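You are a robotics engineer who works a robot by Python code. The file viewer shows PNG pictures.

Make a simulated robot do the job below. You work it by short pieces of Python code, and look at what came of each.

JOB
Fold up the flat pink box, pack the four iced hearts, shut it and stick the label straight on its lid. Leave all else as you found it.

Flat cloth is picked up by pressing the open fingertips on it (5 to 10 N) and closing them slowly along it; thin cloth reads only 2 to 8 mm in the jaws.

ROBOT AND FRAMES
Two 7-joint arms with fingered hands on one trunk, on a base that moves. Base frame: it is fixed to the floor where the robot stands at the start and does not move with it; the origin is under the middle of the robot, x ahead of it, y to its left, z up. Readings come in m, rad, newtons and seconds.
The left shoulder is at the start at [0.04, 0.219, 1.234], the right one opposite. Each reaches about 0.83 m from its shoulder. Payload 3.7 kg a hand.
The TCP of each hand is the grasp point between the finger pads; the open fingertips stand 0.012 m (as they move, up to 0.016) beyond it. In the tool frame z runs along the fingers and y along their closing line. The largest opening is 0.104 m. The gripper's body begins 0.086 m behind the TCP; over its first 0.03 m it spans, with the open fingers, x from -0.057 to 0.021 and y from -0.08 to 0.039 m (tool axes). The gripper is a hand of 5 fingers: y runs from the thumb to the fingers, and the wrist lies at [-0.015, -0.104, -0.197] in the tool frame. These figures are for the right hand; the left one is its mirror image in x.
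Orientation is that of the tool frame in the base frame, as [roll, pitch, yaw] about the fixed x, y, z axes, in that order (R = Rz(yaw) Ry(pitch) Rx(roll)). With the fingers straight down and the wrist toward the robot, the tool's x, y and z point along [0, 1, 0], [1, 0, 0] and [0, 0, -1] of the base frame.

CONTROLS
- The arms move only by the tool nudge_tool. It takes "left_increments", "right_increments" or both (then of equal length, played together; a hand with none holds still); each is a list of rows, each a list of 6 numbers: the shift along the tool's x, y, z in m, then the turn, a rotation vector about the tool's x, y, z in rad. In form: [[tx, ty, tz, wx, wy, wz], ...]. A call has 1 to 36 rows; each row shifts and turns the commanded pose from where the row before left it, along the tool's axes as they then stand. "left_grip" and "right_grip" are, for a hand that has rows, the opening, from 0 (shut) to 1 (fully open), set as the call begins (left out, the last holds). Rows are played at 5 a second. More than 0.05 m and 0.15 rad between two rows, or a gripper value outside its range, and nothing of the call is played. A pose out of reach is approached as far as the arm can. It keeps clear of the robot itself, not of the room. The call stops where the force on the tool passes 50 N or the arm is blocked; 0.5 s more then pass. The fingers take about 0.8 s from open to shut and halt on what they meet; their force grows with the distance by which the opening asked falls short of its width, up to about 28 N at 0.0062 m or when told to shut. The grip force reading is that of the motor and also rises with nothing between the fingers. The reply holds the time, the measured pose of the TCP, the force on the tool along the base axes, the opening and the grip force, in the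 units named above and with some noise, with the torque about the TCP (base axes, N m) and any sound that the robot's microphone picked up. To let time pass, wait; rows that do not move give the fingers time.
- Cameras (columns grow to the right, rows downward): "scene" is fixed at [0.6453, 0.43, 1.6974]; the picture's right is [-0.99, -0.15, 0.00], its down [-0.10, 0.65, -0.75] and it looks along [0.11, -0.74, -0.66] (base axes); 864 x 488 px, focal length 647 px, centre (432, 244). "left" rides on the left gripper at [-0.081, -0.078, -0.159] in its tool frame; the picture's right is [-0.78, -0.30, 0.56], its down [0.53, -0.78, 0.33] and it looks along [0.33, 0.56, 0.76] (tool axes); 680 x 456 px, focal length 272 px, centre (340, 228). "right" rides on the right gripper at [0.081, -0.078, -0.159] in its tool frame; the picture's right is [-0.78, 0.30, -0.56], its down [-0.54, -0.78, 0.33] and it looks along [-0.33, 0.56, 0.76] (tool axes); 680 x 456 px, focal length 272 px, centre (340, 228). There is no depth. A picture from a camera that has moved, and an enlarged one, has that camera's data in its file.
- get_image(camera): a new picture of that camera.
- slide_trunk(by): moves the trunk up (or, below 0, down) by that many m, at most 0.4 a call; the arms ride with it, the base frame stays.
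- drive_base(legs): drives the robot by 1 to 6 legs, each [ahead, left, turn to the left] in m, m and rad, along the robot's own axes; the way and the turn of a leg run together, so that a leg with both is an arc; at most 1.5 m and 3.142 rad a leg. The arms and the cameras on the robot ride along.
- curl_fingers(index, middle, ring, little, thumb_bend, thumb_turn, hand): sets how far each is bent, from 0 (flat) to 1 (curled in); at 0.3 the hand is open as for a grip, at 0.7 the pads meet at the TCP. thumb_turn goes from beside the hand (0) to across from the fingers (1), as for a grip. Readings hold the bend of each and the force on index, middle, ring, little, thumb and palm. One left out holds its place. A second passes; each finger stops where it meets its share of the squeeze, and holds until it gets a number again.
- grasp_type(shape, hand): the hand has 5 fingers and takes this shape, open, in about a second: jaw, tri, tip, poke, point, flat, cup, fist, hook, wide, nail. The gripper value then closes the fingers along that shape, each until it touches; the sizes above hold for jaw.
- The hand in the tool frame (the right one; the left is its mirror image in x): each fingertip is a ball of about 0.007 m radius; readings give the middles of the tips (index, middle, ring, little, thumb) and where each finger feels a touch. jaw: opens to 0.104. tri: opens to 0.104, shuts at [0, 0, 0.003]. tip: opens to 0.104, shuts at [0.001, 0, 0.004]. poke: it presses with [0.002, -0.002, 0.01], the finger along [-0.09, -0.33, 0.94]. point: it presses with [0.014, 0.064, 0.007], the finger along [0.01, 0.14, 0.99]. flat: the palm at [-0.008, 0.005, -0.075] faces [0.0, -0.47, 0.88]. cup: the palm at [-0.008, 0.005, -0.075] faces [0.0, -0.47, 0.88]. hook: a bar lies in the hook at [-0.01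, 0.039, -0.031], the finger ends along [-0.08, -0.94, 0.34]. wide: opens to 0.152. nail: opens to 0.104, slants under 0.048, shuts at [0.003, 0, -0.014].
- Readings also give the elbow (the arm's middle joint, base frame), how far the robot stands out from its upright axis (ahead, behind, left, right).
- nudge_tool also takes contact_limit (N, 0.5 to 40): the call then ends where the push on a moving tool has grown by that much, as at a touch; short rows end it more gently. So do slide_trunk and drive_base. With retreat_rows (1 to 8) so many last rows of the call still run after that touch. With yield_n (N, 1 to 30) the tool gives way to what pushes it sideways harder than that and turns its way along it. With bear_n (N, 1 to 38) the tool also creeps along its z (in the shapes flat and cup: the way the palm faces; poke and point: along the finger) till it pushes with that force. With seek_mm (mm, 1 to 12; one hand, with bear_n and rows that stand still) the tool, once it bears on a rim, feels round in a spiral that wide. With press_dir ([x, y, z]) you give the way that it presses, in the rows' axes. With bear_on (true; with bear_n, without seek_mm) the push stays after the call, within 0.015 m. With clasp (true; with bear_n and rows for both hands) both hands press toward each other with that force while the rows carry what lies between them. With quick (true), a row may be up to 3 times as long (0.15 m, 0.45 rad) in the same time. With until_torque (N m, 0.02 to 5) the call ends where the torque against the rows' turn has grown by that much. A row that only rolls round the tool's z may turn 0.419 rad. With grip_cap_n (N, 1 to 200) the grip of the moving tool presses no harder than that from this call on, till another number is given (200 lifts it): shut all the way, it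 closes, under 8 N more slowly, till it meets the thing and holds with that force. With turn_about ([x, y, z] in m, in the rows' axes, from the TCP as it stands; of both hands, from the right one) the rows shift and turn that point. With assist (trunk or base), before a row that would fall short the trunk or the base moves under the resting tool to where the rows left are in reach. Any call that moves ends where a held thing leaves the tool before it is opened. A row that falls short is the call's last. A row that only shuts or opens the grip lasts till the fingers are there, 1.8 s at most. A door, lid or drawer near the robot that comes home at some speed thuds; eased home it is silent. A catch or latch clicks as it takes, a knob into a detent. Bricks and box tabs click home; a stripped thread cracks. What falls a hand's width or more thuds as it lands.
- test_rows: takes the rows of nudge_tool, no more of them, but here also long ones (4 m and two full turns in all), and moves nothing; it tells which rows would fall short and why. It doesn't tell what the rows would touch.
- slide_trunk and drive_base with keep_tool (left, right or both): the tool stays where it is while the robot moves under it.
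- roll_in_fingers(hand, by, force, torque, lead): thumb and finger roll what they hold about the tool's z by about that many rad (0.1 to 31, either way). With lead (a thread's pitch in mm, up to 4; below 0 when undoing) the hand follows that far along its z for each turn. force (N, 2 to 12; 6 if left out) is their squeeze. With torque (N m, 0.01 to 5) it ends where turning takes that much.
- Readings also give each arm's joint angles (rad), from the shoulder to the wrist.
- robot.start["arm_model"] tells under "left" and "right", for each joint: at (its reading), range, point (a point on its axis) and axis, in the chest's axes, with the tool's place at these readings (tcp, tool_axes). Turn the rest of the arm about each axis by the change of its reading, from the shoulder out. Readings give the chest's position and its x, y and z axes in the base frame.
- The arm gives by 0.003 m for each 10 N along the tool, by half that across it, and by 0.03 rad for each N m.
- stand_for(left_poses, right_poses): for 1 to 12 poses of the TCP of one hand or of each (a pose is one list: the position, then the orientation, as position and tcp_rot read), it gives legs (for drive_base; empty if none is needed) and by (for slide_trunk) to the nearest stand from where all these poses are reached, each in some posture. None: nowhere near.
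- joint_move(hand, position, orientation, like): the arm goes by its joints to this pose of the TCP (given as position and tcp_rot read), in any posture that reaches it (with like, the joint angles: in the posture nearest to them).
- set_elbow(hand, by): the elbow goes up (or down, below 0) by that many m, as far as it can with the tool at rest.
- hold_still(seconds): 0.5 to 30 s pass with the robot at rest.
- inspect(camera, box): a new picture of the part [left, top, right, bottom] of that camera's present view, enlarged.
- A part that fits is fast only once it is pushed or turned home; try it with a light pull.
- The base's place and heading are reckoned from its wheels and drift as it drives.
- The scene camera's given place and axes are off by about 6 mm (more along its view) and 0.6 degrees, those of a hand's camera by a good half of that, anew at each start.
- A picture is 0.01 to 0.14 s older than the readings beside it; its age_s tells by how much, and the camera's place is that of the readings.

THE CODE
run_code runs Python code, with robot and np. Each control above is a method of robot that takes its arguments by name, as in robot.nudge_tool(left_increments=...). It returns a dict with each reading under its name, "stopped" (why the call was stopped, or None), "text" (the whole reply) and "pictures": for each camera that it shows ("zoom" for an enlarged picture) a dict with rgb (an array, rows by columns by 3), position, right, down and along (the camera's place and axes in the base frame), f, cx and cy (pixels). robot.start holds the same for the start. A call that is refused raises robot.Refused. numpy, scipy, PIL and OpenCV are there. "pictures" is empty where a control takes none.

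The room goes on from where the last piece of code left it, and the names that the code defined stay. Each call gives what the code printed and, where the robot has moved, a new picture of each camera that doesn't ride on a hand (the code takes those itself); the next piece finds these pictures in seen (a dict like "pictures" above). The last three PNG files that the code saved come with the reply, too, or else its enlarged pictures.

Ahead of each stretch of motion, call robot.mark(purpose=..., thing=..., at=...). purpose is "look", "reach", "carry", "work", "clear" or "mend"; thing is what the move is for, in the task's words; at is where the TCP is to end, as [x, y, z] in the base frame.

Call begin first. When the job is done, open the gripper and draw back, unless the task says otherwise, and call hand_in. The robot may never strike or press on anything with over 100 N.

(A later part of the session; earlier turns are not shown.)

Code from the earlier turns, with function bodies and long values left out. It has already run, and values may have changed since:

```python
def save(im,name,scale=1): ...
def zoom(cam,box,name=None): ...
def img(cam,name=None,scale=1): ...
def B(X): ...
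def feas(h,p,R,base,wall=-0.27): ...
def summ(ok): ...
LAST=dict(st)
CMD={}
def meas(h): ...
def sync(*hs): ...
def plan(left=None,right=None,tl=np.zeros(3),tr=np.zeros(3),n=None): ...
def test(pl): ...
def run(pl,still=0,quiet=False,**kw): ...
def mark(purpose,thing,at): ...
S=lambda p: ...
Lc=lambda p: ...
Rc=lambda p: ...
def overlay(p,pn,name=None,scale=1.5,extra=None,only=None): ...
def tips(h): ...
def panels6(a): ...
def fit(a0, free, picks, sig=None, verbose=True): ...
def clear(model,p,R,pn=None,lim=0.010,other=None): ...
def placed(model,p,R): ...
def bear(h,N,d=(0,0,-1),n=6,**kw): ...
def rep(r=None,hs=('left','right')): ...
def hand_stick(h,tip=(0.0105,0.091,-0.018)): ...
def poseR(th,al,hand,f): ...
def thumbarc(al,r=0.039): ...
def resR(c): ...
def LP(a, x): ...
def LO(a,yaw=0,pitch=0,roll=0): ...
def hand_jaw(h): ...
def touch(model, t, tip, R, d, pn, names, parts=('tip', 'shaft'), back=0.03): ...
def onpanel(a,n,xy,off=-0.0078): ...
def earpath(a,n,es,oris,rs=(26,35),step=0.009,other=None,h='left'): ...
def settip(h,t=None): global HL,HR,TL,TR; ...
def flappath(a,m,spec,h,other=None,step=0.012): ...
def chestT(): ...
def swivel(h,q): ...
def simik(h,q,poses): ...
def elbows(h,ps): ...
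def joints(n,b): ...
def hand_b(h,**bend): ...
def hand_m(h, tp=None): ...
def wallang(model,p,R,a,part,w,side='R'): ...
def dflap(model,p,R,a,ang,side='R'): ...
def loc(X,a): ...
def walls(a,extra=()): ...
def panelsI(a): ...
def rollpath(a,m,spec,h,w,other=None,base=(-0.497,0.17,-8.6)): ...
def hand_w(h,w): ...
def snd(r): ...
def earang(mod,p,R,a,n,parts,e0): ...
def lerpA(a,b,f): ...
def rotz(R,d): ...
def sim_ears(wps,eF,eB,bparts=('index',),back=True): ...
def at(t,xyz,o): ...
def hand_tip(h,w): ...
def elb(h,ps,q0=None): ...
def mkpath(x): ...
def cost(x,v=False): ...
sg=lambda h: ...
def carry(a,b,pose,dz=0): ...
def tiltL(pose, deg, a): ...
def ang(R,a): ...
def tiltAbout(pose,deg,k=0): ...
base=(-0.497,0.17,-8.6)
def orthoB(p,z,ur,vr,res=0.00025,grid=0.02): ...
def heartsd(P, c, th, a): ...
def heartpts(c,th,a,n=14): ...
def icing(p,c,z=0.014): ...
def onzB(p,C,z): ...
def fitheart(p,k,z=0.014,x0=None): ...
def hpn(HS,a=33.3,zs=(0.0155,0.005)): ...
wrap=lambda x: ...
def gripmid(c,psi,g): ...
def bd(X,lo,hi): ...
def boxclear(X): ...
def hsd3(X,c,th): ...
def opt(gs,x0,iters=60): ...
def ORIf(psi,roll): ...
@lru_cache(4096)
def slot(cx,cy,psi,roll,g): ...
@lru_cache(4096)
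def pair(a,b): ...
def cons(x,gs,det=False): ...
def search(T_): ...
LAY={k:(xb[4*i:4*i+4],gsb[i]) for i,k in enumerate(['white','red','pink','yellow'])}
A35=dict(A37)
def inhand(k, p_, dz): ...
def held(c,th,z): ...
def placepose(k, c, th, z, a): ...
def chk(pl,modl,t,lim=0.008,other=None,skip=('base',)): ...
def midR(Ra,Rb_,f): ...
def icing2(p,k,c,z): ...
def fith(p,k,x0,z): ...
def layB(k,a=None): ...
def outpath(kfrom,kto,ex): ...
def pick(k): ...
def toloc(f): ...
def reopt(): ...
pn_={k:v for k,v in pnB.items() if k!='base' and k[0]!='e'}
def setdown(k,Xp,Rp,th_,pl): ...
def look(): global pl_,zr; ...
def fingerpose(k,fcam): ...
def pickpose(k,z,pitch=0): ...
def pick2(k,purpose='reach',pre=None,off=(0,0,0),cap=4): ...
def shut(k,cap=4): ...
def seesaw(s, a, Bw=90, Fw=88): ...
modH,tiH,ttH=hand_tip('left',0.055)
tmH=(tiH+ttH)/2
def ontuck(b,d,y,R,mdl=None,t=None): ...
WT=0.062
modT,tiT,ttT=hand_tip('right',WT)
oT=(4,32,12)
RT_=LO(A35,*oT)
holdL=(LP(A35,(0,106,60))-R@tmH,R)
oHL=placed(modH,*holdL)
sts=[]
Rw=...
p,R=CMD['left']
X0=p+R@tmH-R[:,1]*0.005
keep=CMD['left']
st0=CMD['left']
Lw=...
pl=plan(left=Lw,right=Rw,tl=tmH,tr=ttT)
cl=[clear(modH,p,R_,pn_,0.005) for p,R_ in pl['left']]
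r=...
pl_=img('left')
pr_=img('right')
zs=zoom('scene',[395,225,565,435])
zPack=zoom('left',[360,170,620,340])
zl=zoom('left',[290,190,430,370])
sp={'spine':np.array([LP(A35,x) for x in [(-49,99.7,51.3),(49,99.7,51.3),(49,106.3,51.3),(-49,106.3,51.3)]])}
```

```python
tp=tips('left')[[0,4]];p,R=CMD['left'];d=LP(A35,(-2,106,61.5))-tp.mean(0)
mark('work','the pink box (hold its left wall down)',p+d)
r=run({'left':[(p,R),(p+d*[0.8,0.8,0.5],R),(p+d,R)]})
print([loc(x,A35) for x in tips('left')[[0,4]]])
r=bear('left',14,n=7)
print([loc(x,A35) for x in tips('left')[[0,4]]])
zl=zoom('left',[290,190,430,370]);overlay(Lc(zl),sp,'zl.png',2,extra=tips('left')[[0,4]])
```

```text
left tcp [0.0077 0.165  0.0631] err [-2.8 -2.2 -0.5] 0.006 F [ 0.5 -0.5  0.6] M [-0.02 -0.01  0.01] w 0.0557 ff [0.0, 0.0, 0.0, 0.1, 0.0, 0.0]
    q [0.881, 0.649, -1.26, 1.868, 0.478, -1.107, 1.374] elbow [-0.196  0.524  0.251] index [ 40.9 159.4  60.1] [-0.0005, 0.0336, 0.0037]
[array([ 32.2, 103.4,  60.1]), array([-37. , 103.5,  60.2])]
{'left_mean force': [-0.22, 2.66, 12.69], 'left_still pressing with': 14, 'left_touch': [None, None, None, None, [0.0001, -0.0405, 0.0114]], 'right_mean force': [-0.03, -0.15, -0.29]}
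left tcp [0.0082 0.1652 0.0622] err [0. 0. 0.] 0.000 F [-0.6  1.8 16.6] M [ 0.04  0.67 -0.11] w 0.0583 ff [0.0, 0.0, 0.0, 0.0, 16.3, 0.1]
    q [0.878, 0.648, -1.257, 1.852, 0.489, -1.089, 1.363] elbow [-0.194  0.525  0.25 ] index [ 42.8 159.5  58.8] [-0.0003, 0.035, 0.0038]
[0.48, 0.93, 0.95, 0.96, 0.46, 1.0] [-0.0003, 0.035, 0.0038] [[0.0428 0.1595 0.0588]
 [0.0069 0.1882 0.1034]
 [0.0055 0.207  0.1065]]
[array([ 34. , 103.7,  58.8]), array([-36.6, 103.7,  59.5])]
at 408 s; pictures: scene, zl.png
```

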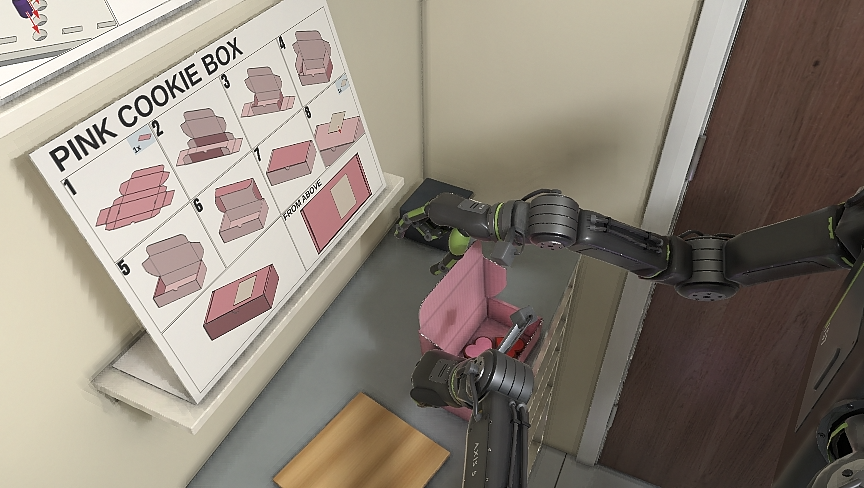

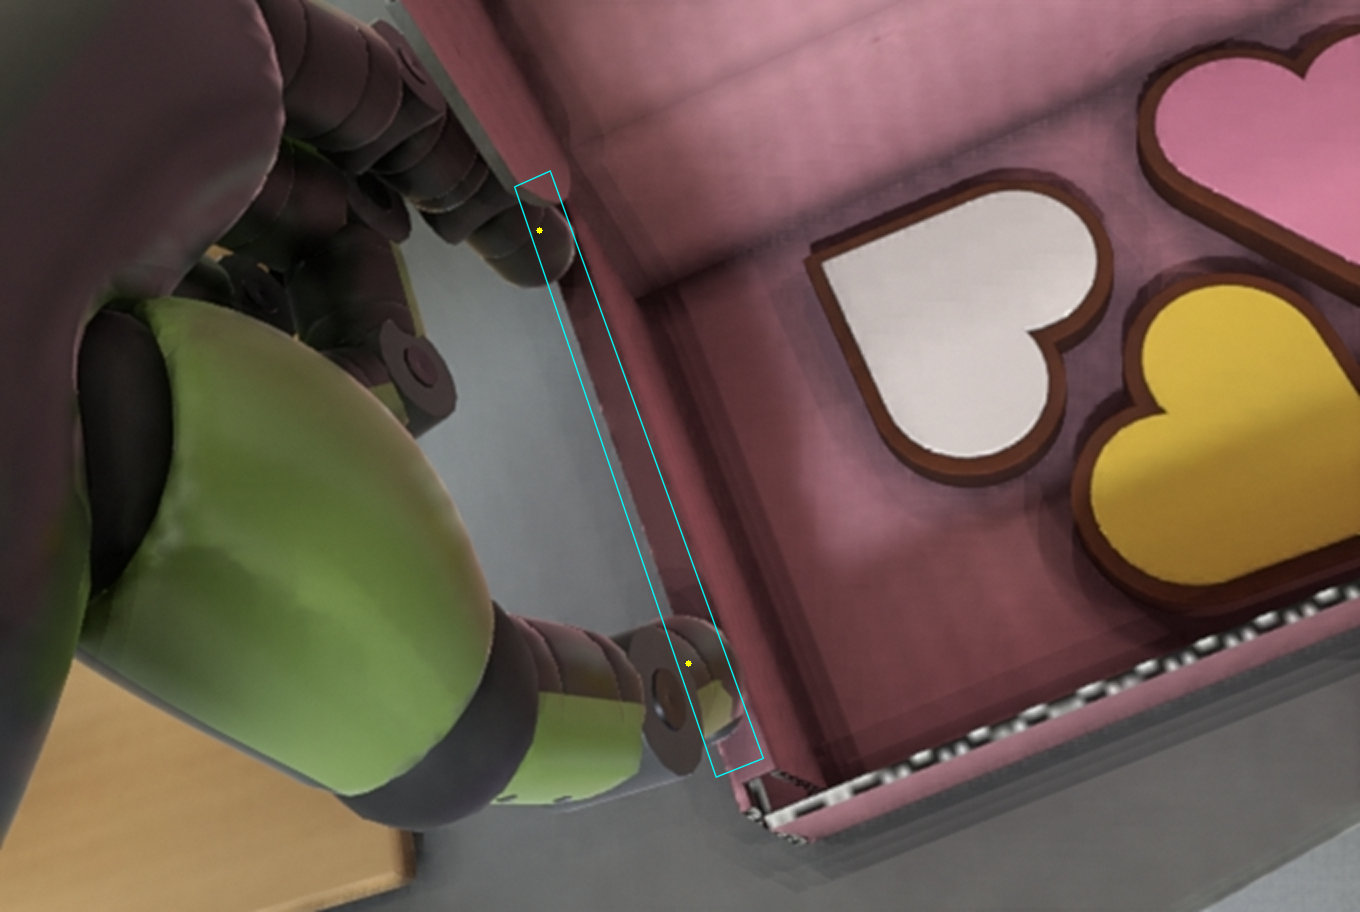

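```python
sync('left');L0=CMD['left'];L1=tiltAbout(L0,1.4,k=1)
r=run({'left':[L0,L1,L1,L1]},bear_n=14,press_dir=[float(x) for x in L1[1].T@np.array([0,0,-1.])],bear_on=True);sync('left')
print([loc(x,A35) for x in tips('left')[[0,4]]])
def lidstate(l,Bw=88,tuck=3): b=dict(A35);b.update(lid=l,B=Bw,tuck=tuck);return b
if not r.get('stopped') and LAST['left_finger forces'][0]>1 and LAST['left_finger forces'][4]>1:
    wp=[(ontuck(lidstate(l),30,y,RT_)[0],RT_,0.012) for l,y in ((-4,1),(5,4),(15,8),(25,12),(32,15))]
    pl=plan(right=wp,tr=ttT);mark('work','the lid (fold it down)',pl['right'][-1][0])
    r=run(pl);print(LAST['left_finger forces'],LAST['left_contact_force'],loc(tips('right')[4],A35))
    b=lidstate(32)
    pl_=img('left');pr_=img('right');overlay(Lc(pl_),panels6(b),'l.png',1.5);overlay(Rc(pr_),panels6(b),'r.png',1.5)
    zs=zoom('scene',[395,225,565,435]);overlay(S(zs),panels6(b),'zs.png',1.4)
```

```text
extra {'left_mean force': [0.87, 1.19, 12.31], 'left_still pressing with': 14, 'left_touch': [[-0.0009, 0.0355, 0.0111], None, None, None, [-0.0014, -0.0368, 0.0109]], 'right_mean force': [0.06, 0.12, 0.04]}
left tcp [0.0102 0.1664 0.0602] err [ 2.   1.2 -1.1] 0.020 F [ 0.   1.6 12.8] M [-0.01  0.06 -0.06] w 0.052 ff [5.6, 0.0, 0.0, 0.0, 7.4, 0.0]
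    q [0.885, 0.644, -1.257, 1.843, 0.503, -1.094, 1.351] elbow [-0.193  0.524  0.25 ] index [ 42.4 161.   55.9] [-0.0001, 0.0326, 0.0045]
[array([ 33.5, 105.1,  55.9]), array([-31.4, 104.1,  58.2])]
extra {'left_still pressing with': 14, 'left_touch': [[-0.0012, 0.0347, 0.0118], None, None, None, [-0.0005, -0.0376, 0.0109]], 'right_touch': [None, None, None, None, [-0.0015, -0.0516, -0.0123]]}
right tcp [0.0258 0.0695 0.1904] err [-0.7 -0.1 -0.8] 0.003 F [-0.4 -1.8  1.7] M [0.   0.09 0.07] w 0.0619 ff [0.0, 0.0, 0.1, 0.0, 1.8, 0.0]
    q [0.487, 0.25, -0.744, 2.047, -0.208, -1.25, 0.929] elbow [-0.343 -0.137  0.148] index [ 60.5  64.1 206.5] [0.0002, 0.0383, 0.0046]
[10.3, 0.0, 0.0, 0.1, 4.5, 0.0] [0.9, 2.7, 14.9] [ -3.2  14.7 168.1]
at 412 s; pictures: scene, l.png, r.png, zs.png
```

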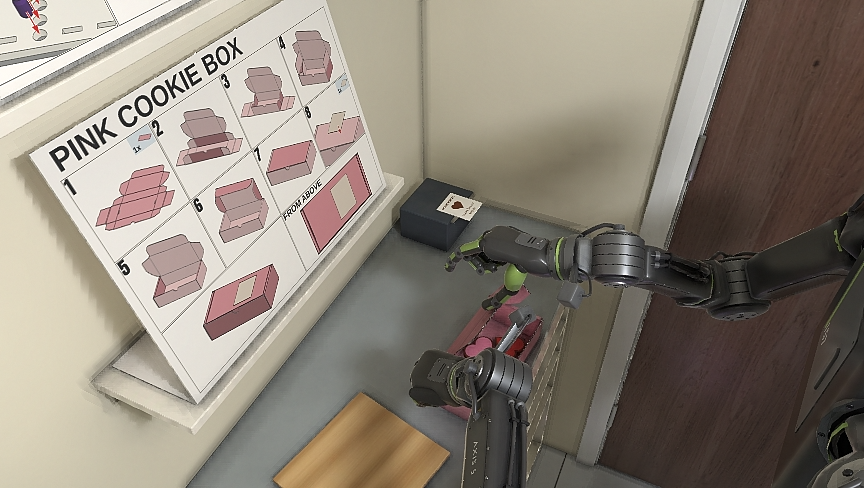

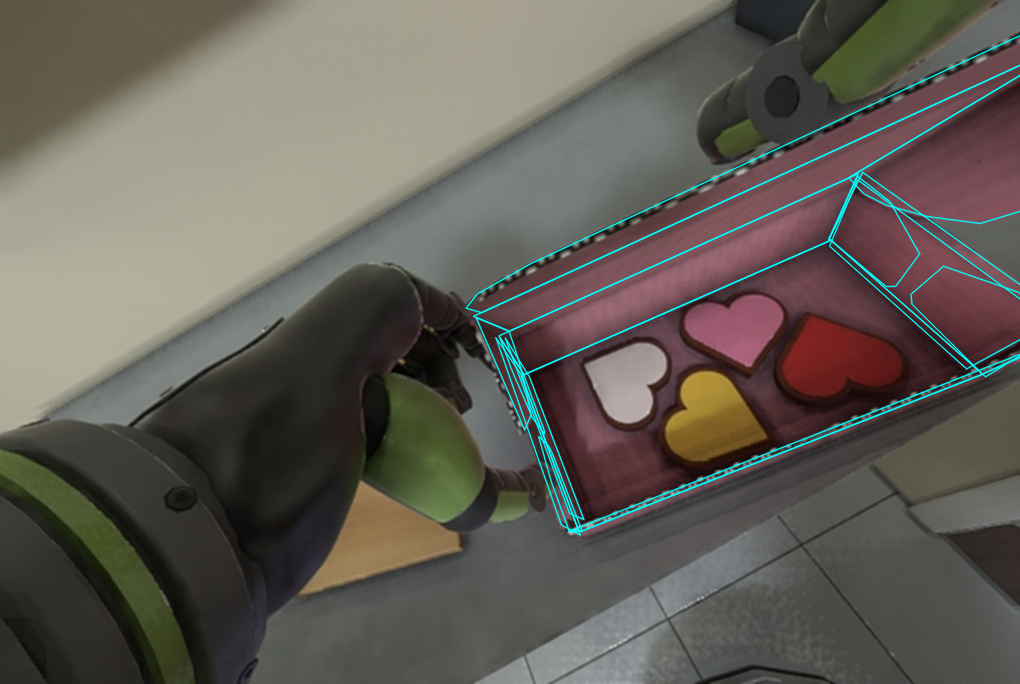

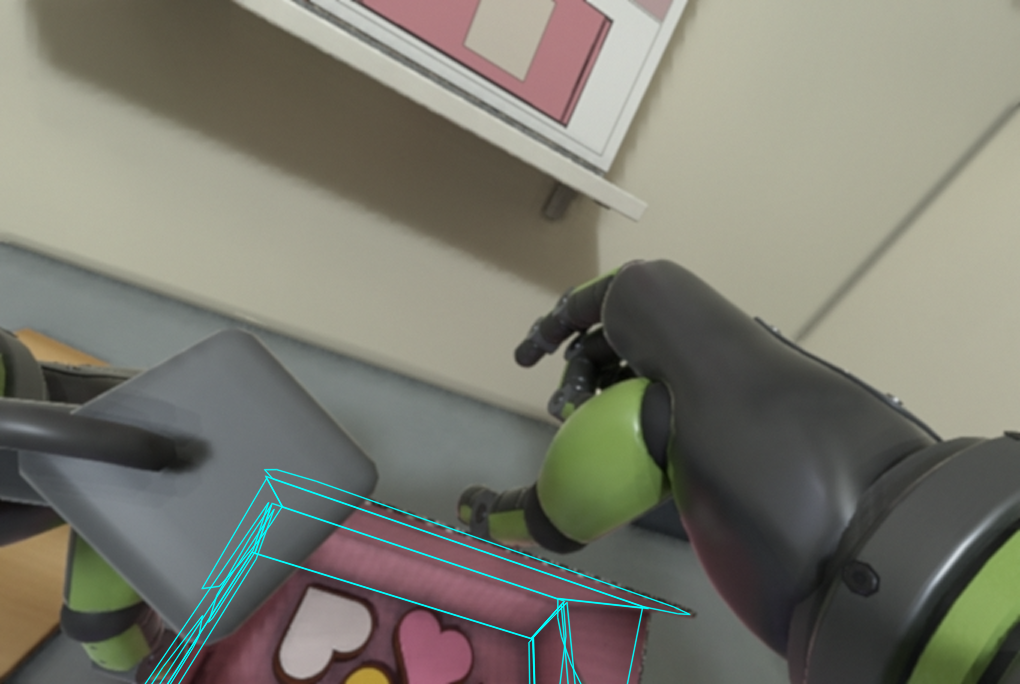

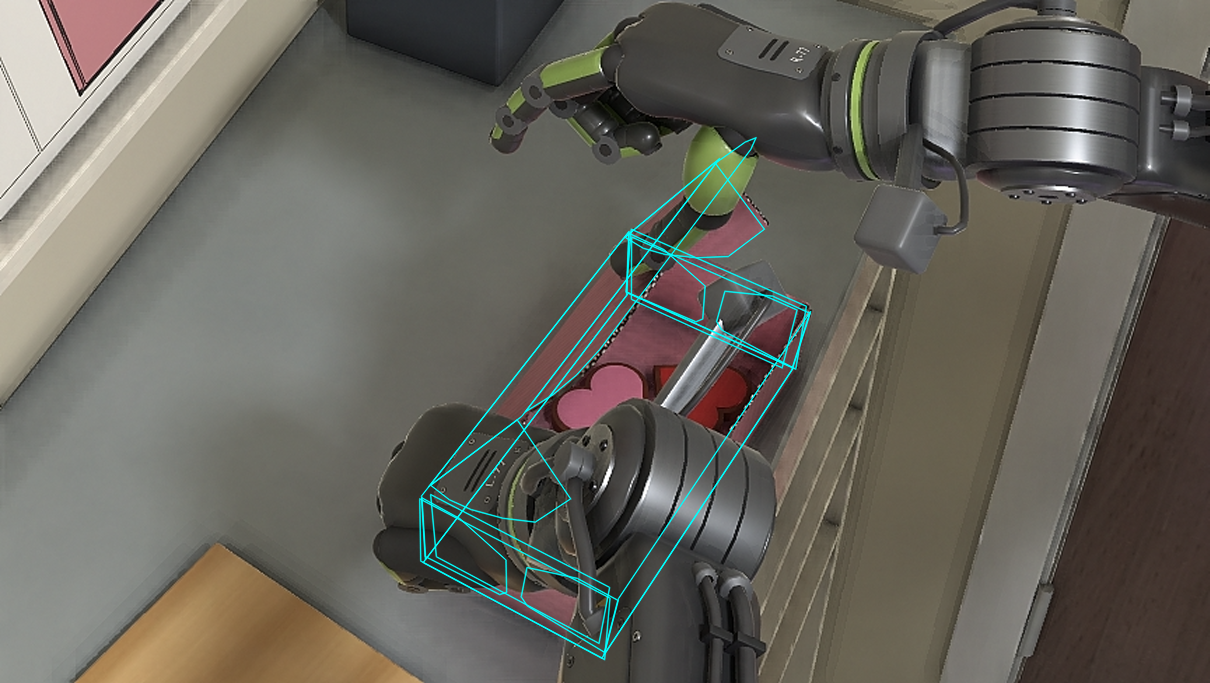

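```python
zl=zoom('left',[280,170,420,370],'zl.png');save(zl['rgb'],'zl.png',1.6);z2=zoom('left',[540,30,680,260]);save(z2['rgb'],'z2.png',1.6)
zr=zoom('right',[340,370,480,456]);save(zr['rgb'],'zr.png',1.3)
oHL=placed(hand_m('left'),*meas('left'))
print(loc(B(pl_['position']),A35),loc(B(pr_['position']),A35),np.round(modT['cam']*1000))
sts=[(lidstate(l),y) for l,y in ((32,15),(42,15),(52,17),(62,20),(75,25))]+[(seesaw(s,A35,86,86)[0],30) for s in (8,11,14,20,28,36,45)]
for b,y in sts:
    tp,pn=ontuck(b,30,y,RT_);p=tp-RT_@ttT
    print('  phi %.0f tau %.0f'%(180-b['B']-b['lid'],b['tuck']),loc(tp,A35),clear(modT,p,RT_,None,0.05,oHL))
```

```text
[-77.9  76.9 235.8] [-126.5   62.8  299.1] [[  81.  -78. -159.   22.]
 [  61.  -77. -158.   19.]
 [  40.  -76. -156.   15.]
 [  20.  -75. -155.   12.]]
  phi 60 tau 3 [ -2.   15.  168.7] cam-other:37 thumb-other:48
  phi 50 tau 3 [-24.   15.  155.4] thumb-other:41 cam-other:43 palm-other:46
  phi 40 tau 3 [-42.4  17.  138.9] palm-other:39 thumb-other:41
  phi 30 tau 3 [-56.5  20.  121.1] palm-other:35 index-other:44 thumb-other:47
  phi 17 tau 3 [-69.7  25.   95.3] palm-other:36 index-other:43
  phi 0 tau 0 [-75.5  30.   59.7] 
  phi 4 tau 41 [-75.6  30.   46.6] thumb-table:39
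  phi 6 tau 55 [-72.5  30.   44.3] thumb-table:37
  phi 10 tau 70 [-68.2  30.   46.3] thumb-table:39
  phi 15 tau 80 [-64.  30.  52.] thumb-table:45
  phi 19 tau 86 [-60.9  30.   59.1] 
  phi 25 tau 92 [-57.5  30.   67.3] palm-other:50
at 412 s; pictures: zl.png, z2.png, zr.png
```

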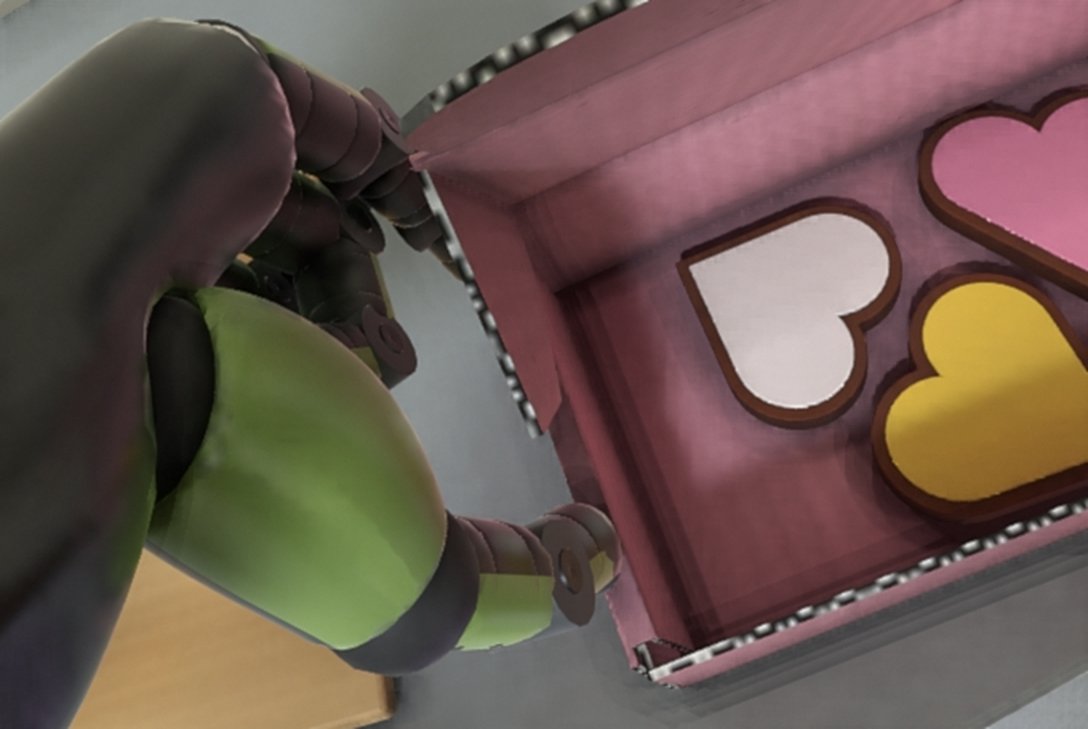

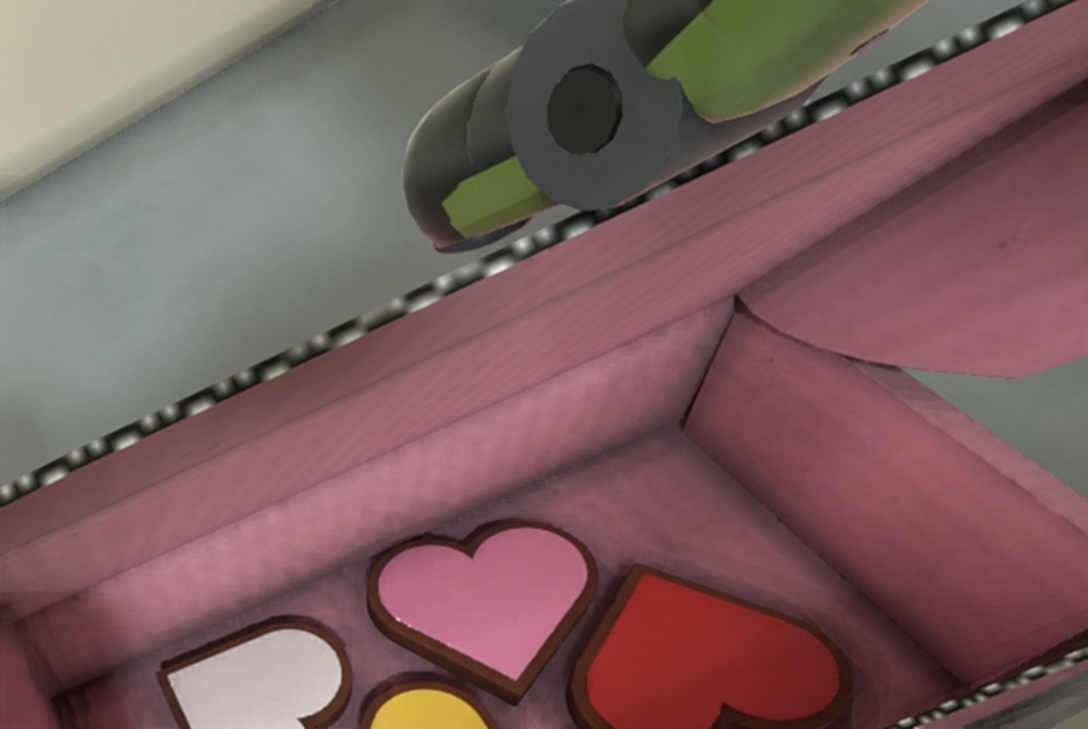

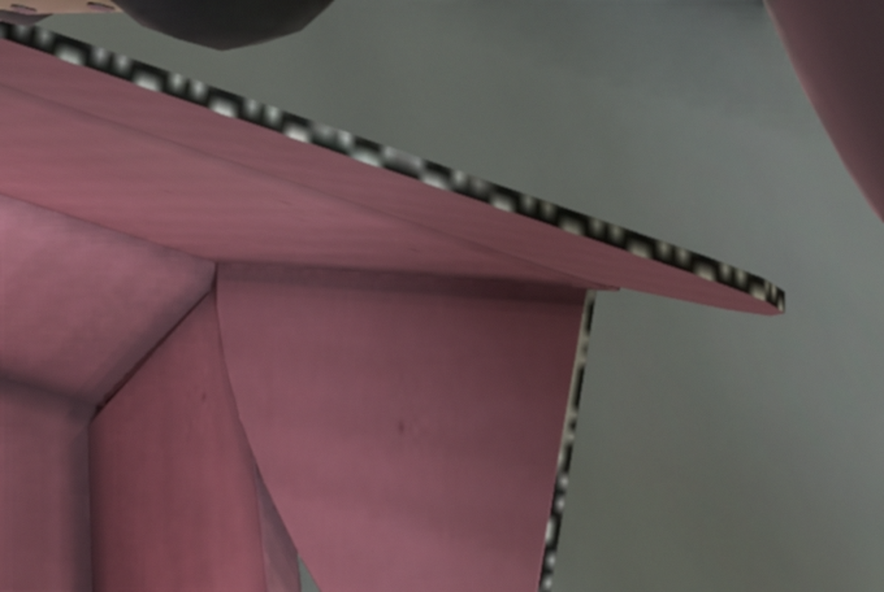

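```python
wp=[(ontuck(lidstate(l),30,y,RT_)[0],RT_,0.010) for l,y in ((42,17),(52,20),(62,23))]
pl=plan(right=wp,tr=ttT);mark('work','the lid (fold it down)',pl['right'][-1][0])
r=run(pl);print(LAST['left_finger forces'],LAST['left_contact_force'],loc(tips('right')[4],A35),r.get('heard'))
b=lidstate(62)
pl_=img('left');pr_=img('right');overlay(Lc(pl_),panels6(b),'l.png',1.5);overlay(Rc(pr_),panels6(b),'r.png',1.5)
zs=zoom('scene',[415,270,565,435]);overlay(S(zs),panels6(b),'zs.png',1.4)
```

```text
extra {'left_still pressing with': 14, 'left_touch': [[-0.0014, 0.0341, 0.0119], None, None, None, [-0.001, -0.0381, 0.0105]], 'right_touch': [None, None, None, None, [-0.0012, -0.0461, 0.0076]]}
right tcp [-0.0255  0.0843  0.1432] err [ 1.1 -0.1 -0.4] 0.003 F [ 1.1 -1.5  1. ] M [-0.02 -0.01  0.  ] w 0.0621 ff [0.0, 0.0, 0.0, 0.0, 1.1, 0.0]
    q [0.29, 0.271, -0.819, 2.128, -0.4, -1.196, 1.002] elbow [-0.398 -0.134  0.122] index [  9.1  79.  159.3] [0.0002, 0.0383, 0.0046]
[9.8, 0.1, 0.1, 0.0, 4.6, 0.1] [0.6, 1.2, 13.9] [-55.9  22.8 120.8] None
at 414 s; pictures: scene, l.png, r.png, zs.png
```

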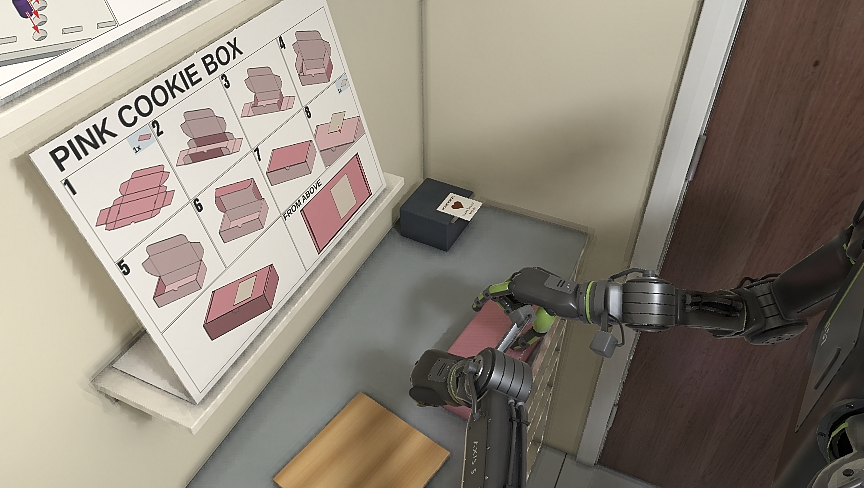

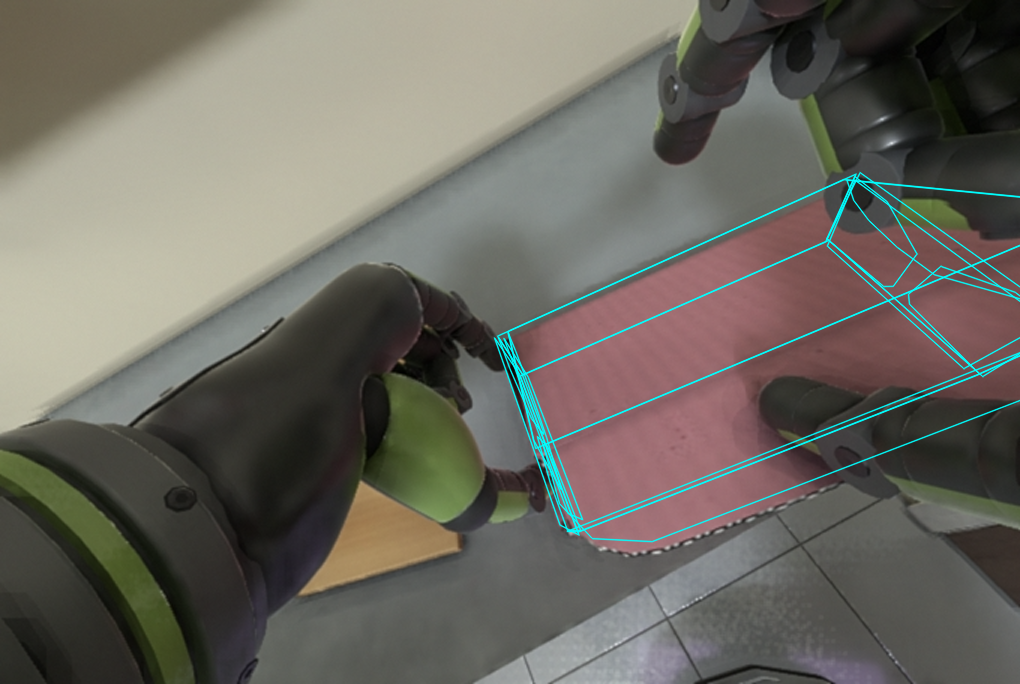

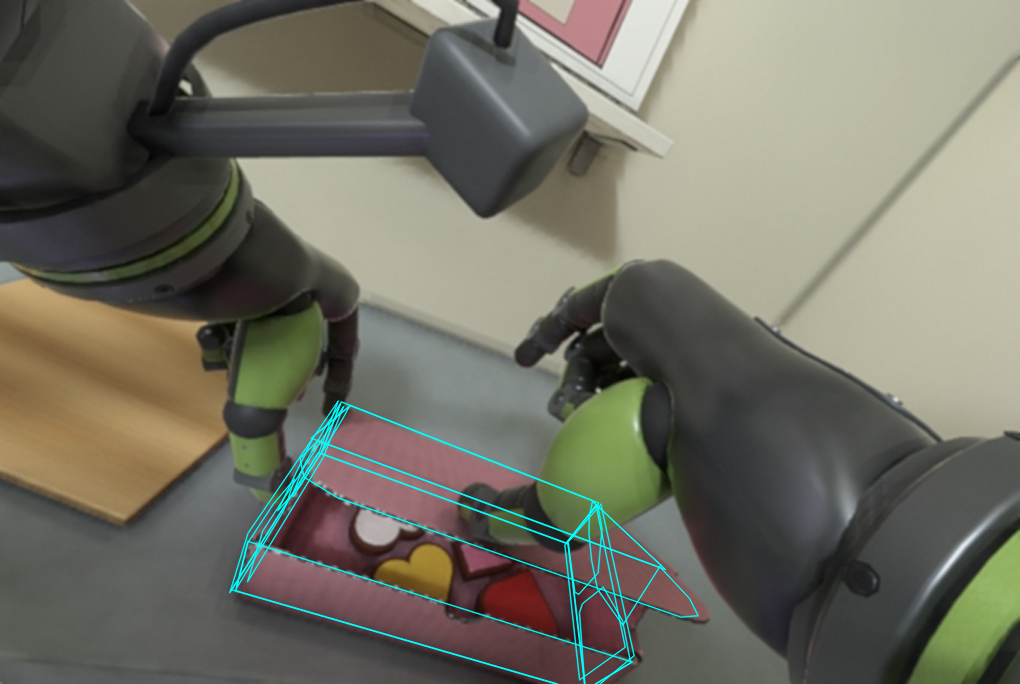

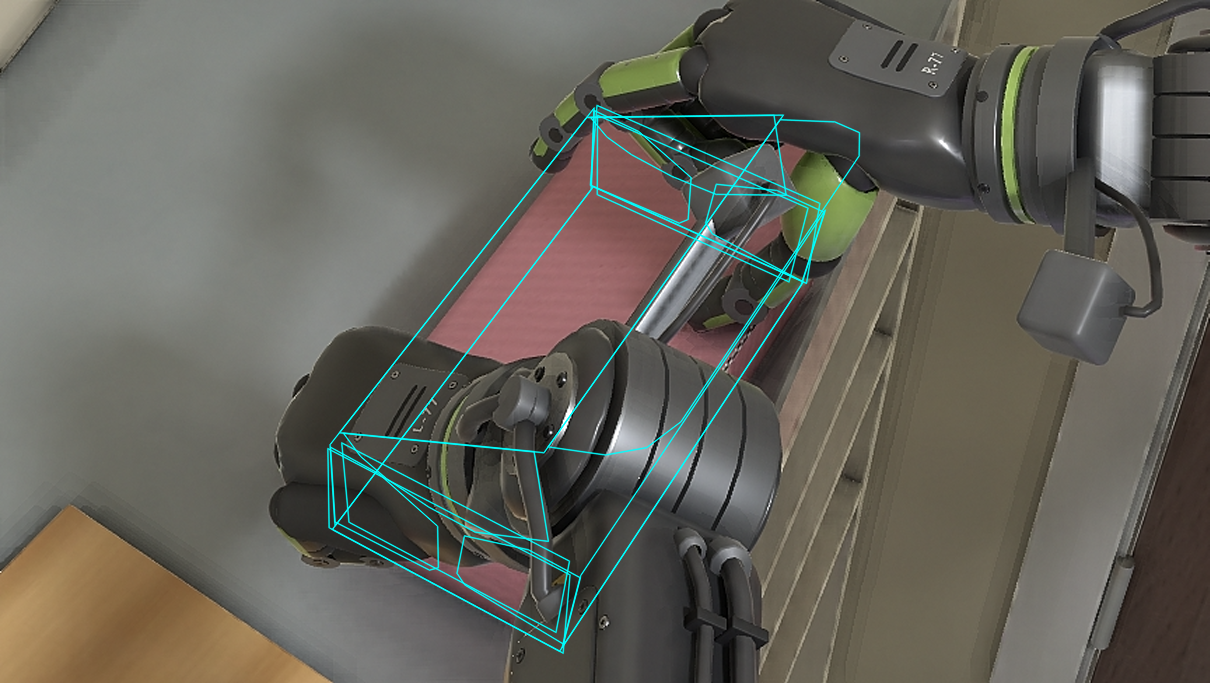

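```python
sts=[(lidstate(73,90),25,0.010),(lidstate(83,90),28,0.010),(seesaw(5.5,A35,90,85)[0],30,0.006),(seesaw(6,A35,90,85)[0],30,0.004),(seesaw(7,A35,90,85)[0],30,0.004),(seesaw(9,A35,90,85)[0],30,0.004)]
wp=[]
for b,y,s in sts:
    tp,pn=ontuck(b,30,y,RT_);wp.append((tp,RT_,s));print('phi %.0f tau %.0f'%(180-b['B']-b['lid'],b['tuck']),loc(tp,A35))
pl=plan(right=wp,tr=ttT);r=test(pl)
mark('work','the lid (fold it down and crease the tuck)',pl['right'][-1][0])
r=run(pl);print(LAST['left_finger forces'],LAST['left_contact_force'],loc(tips('right')[4],A35),r.get('heard'))
pl_=img('left');pr_=img('right');overlay(Lc(pl_),panels6(b),'l.png',1.5,only=('lid','tuck','F','base'));overlay(Rc(pr_),panels6(b),'r.png',1.5,only=('lid','tuck','F','base'))
zs=zoom('scene',[415,270,565,435]);overlay(S(zs),panels6(b),'zs.png',1.4,only=('lid','tuck','F','base'))
```

```text
phi 17 tau 3 [-71.4  25.   95.4]
phi 7 tau 3 [-77.5  28.   74. ]
phi 0 tau 0 [-79.   30.   59.8]
phi 1 tau 11 [-80.4  30.   56. ]
phi 2 tau 34 [-80.1  30.   46.7]
phi 4 tau 51 [-77.   30.   41.5]
rows 13 TEST: every row is in reach
right fingertips at the last pose, as now bent (base frame): [[0.654, -0.222, 0.903], [0.591, -0.212, 0.921], [0.579, -0.226, 0.923], [0.57, -0.236, 0.925], [0.595, -0.192, 0.863]]
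extra {'left_still pressing with': 14, 'left_touch': [[-0.0011, 0.036, 0.0124], None, None, None, [-0.0007, -0.0377, 0.0106]], 'right_touch': [None, None, None, None, [-0.0036, -0.0431, 0.0108]]}
right tcp [-0.0478  0.0944  0.0668] err [-1.8  0.4  2.8] 0.004 F [-0.8  0.1  4.7] M [ 0.04  0.22 -0.01] w 0.0634 ff [0.1, 0.0, 0.1, 0.1, 4.9, 0.0]
    q [0.14, 0.29, -0.867, 1.993, -0.597, -1.0, 1.168] elbow [-0.442 -0.136  0.113] index [-13.1  89.1  82.8] [0.0002, 0.0383, 0.0046]
[9.2, 0.0, 0.0, 0.0, 4.7, 0.0] [0.1, 0.8, 14.4] [-79.1  31.9  45. ] None
at 417 s; pictures: scene, l.png, r.png, zs.png
```

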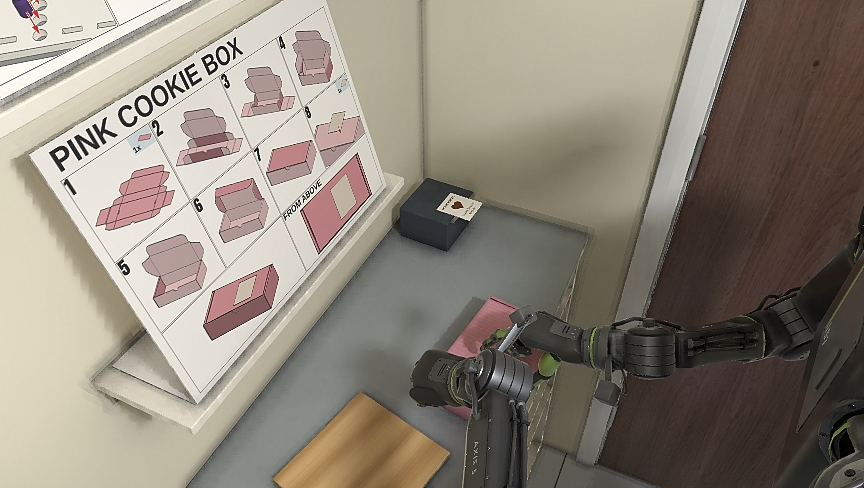

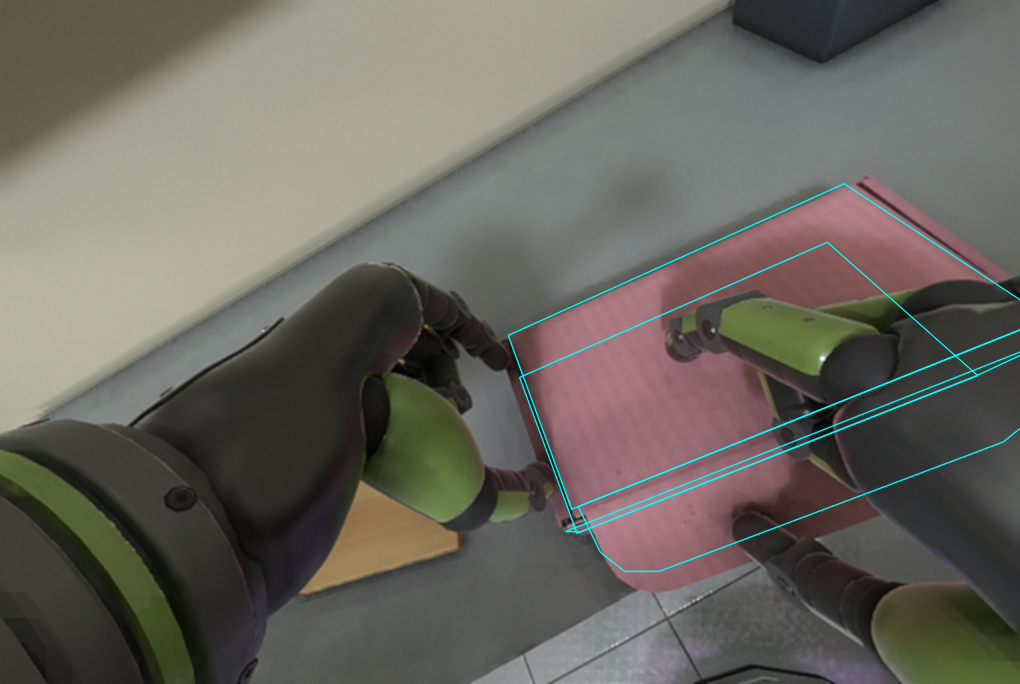

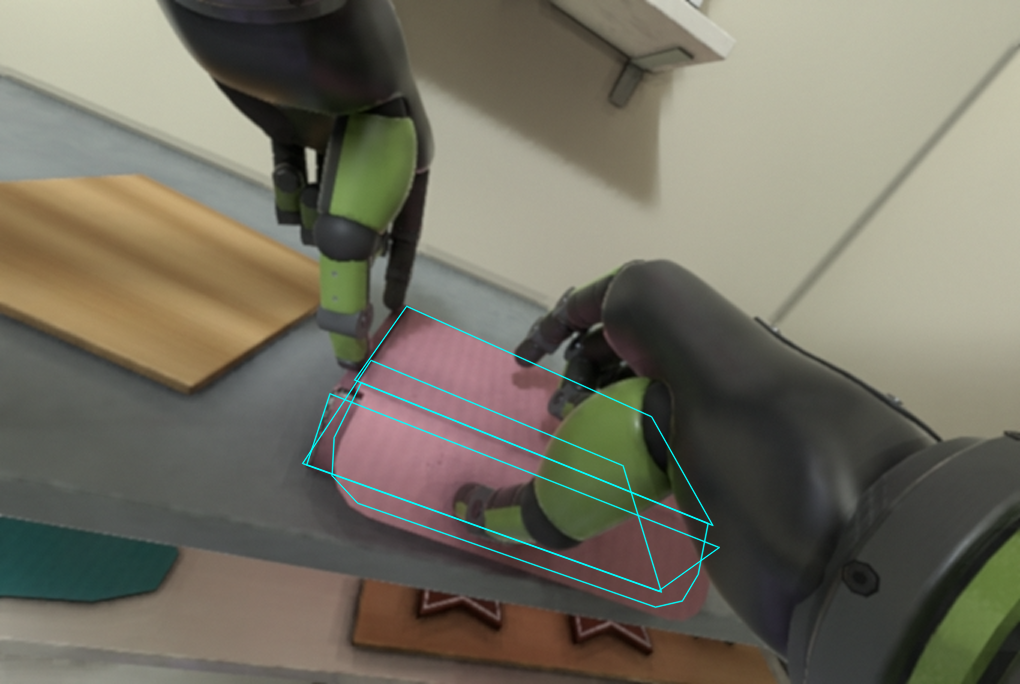

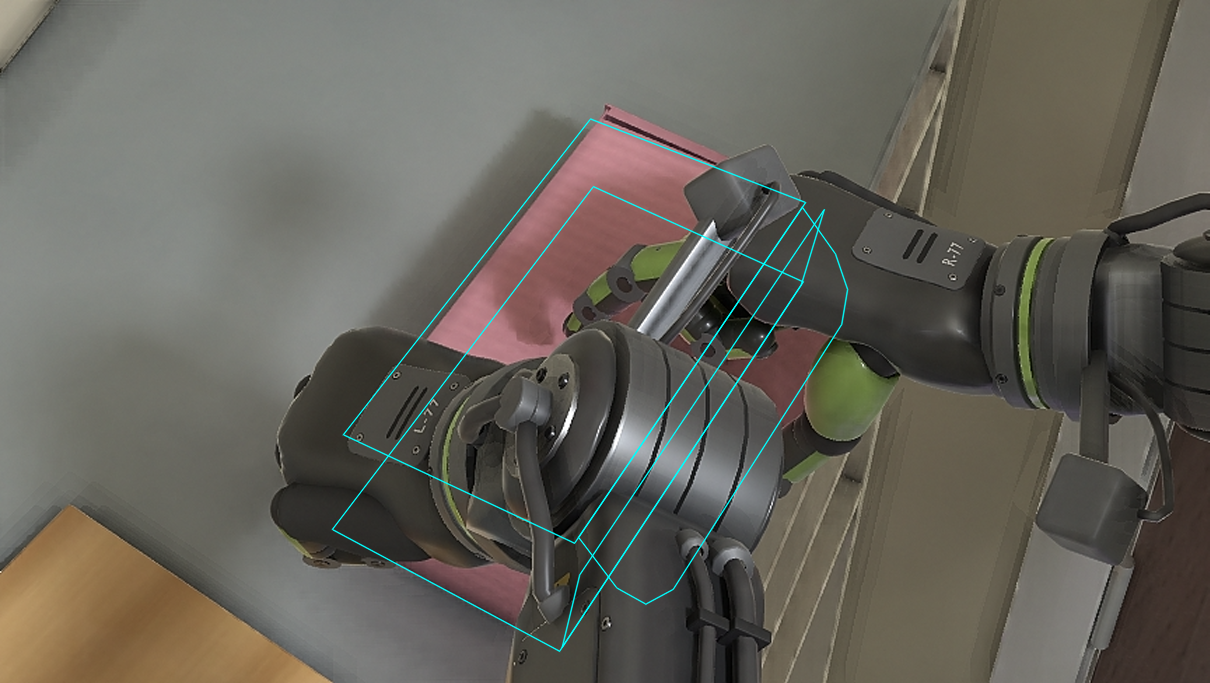

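```python
zl=zoom('left',[320,280,540,420]);zr=zoom('right',[190,190,490,430]);z2=zoom('left',[500,90,680,230])
b=seesaw(7,A35,90.5,85)[0]
overlay(Lc(zl),panels6(b),'zl.png',1.7,only=('lid','tuck','F'));overlay(Rc(zr),panels6(b),'zr.png',1.7,only=('lid','tuck','F'));overlay(Lc(z2),panels6(b),'z2.png',1.5,only=('lid','oR'))
print(b['lid'],b['tuck'],LAST['right_fingertips'][4])
```

```text
87.04651598260159 39.93382968983904 [0.0018, -0.0385, 0.0027]
at 417 s; pictures: zl.png, zr.png, z2.png
```

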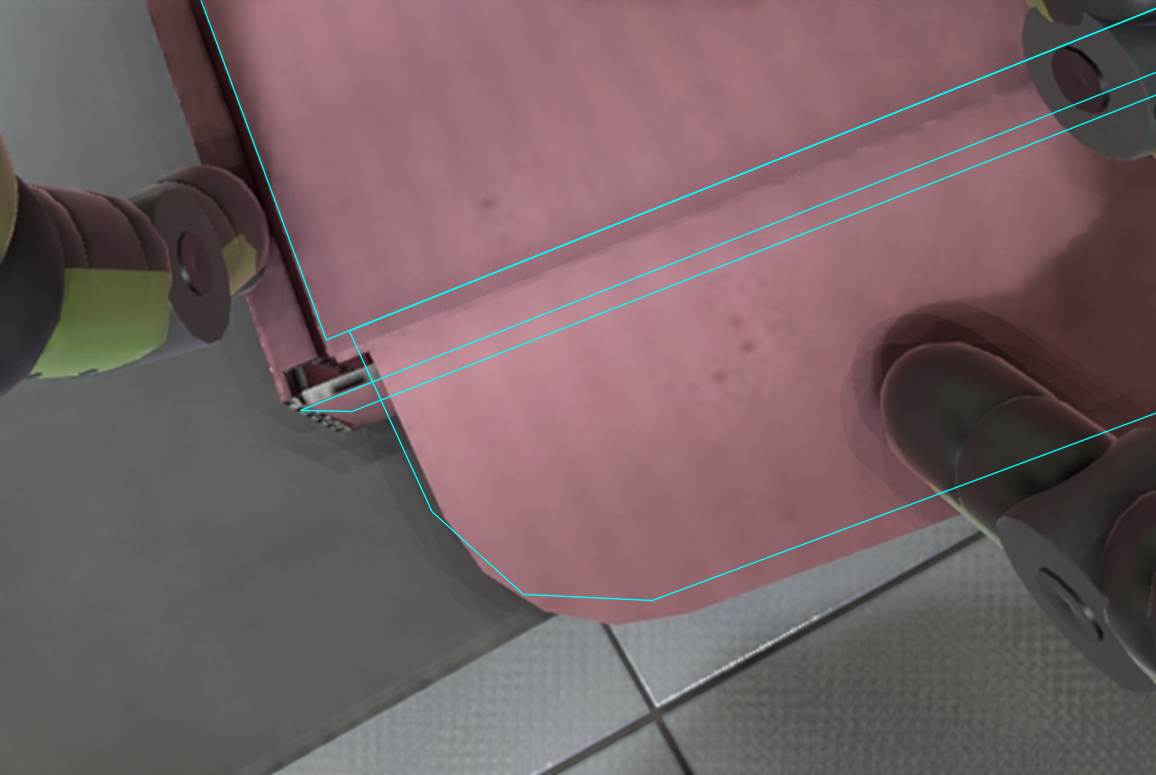

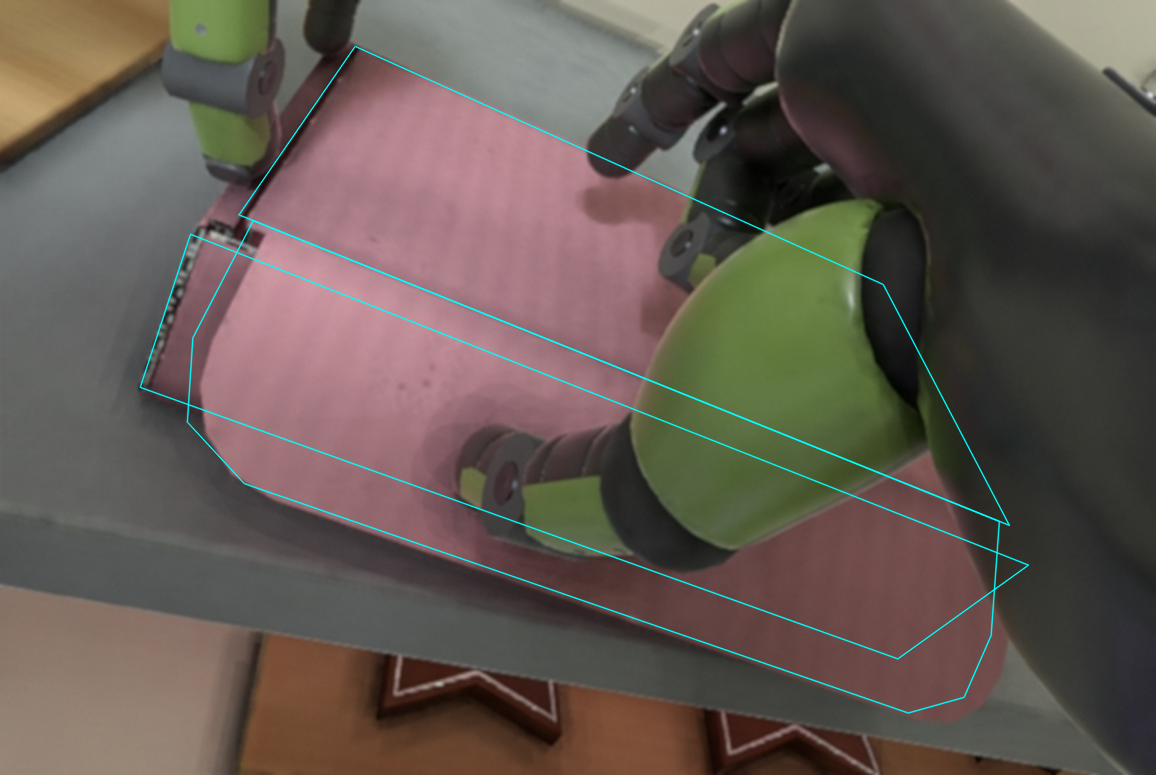

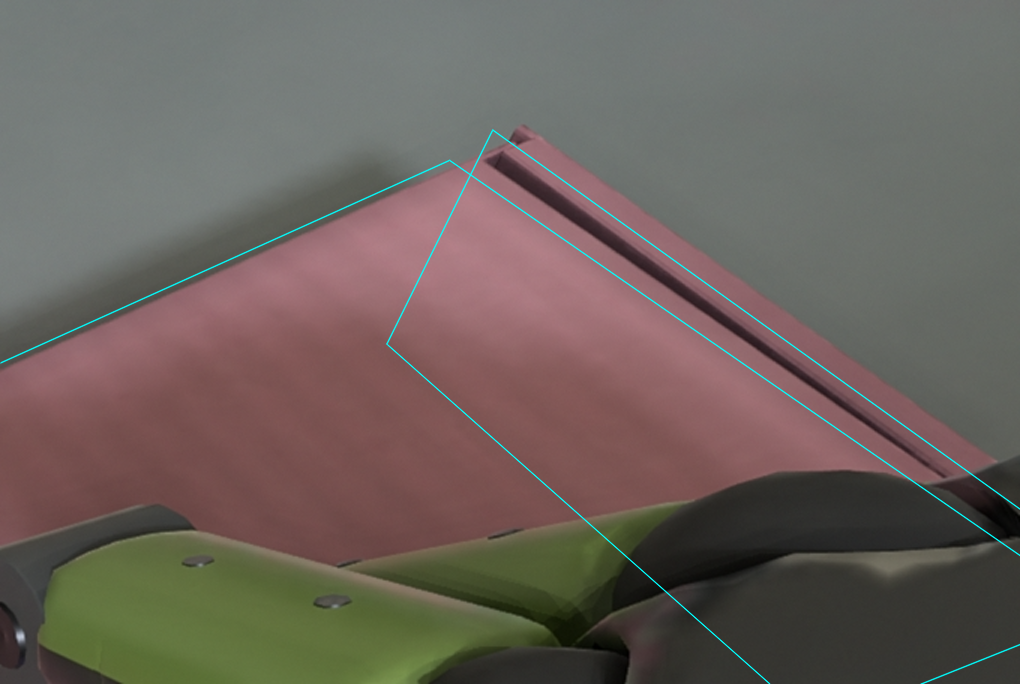

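```python
zs=zoom('scene',[460,280,540,340]);overlay(S(zs),panelsI(b),'zs.png',1.2,only=('lid','oR','sR','B'))
picks=[(Lc(zl),1.7,[('lid',2,335,361),('F',2,302,399),('tuck',(0,45.5),0,0)][:2]+[('tuck',(60,45.5),745,596)][:0]),(Rc(zr),1.7,[('lid',1,361,52),('F',2,203,232),('F',1,143,390),('lid',2,248,228)]),(Lc(z2),1.5,[('lid',0,484,158)])]
bb=fit(b,['u','v','yaw','B','F','lid','roll'],picks,sig={'u':3,'v':3,'yaw':2,'B':2,'F':3,'lid':3,'roll':1})
```

```text
fit {'u': '-6.0±1.1', 'v': '59.3±0.6', 'yaw': '-8.0±0.4', 'B': '91.5±1.3', 'F': '86.9±1.4', 'lid': '86.8±1.7', 'roll': '-0.1±0.5'} rms 0.68
at 417 s; pictures: zs.png
```

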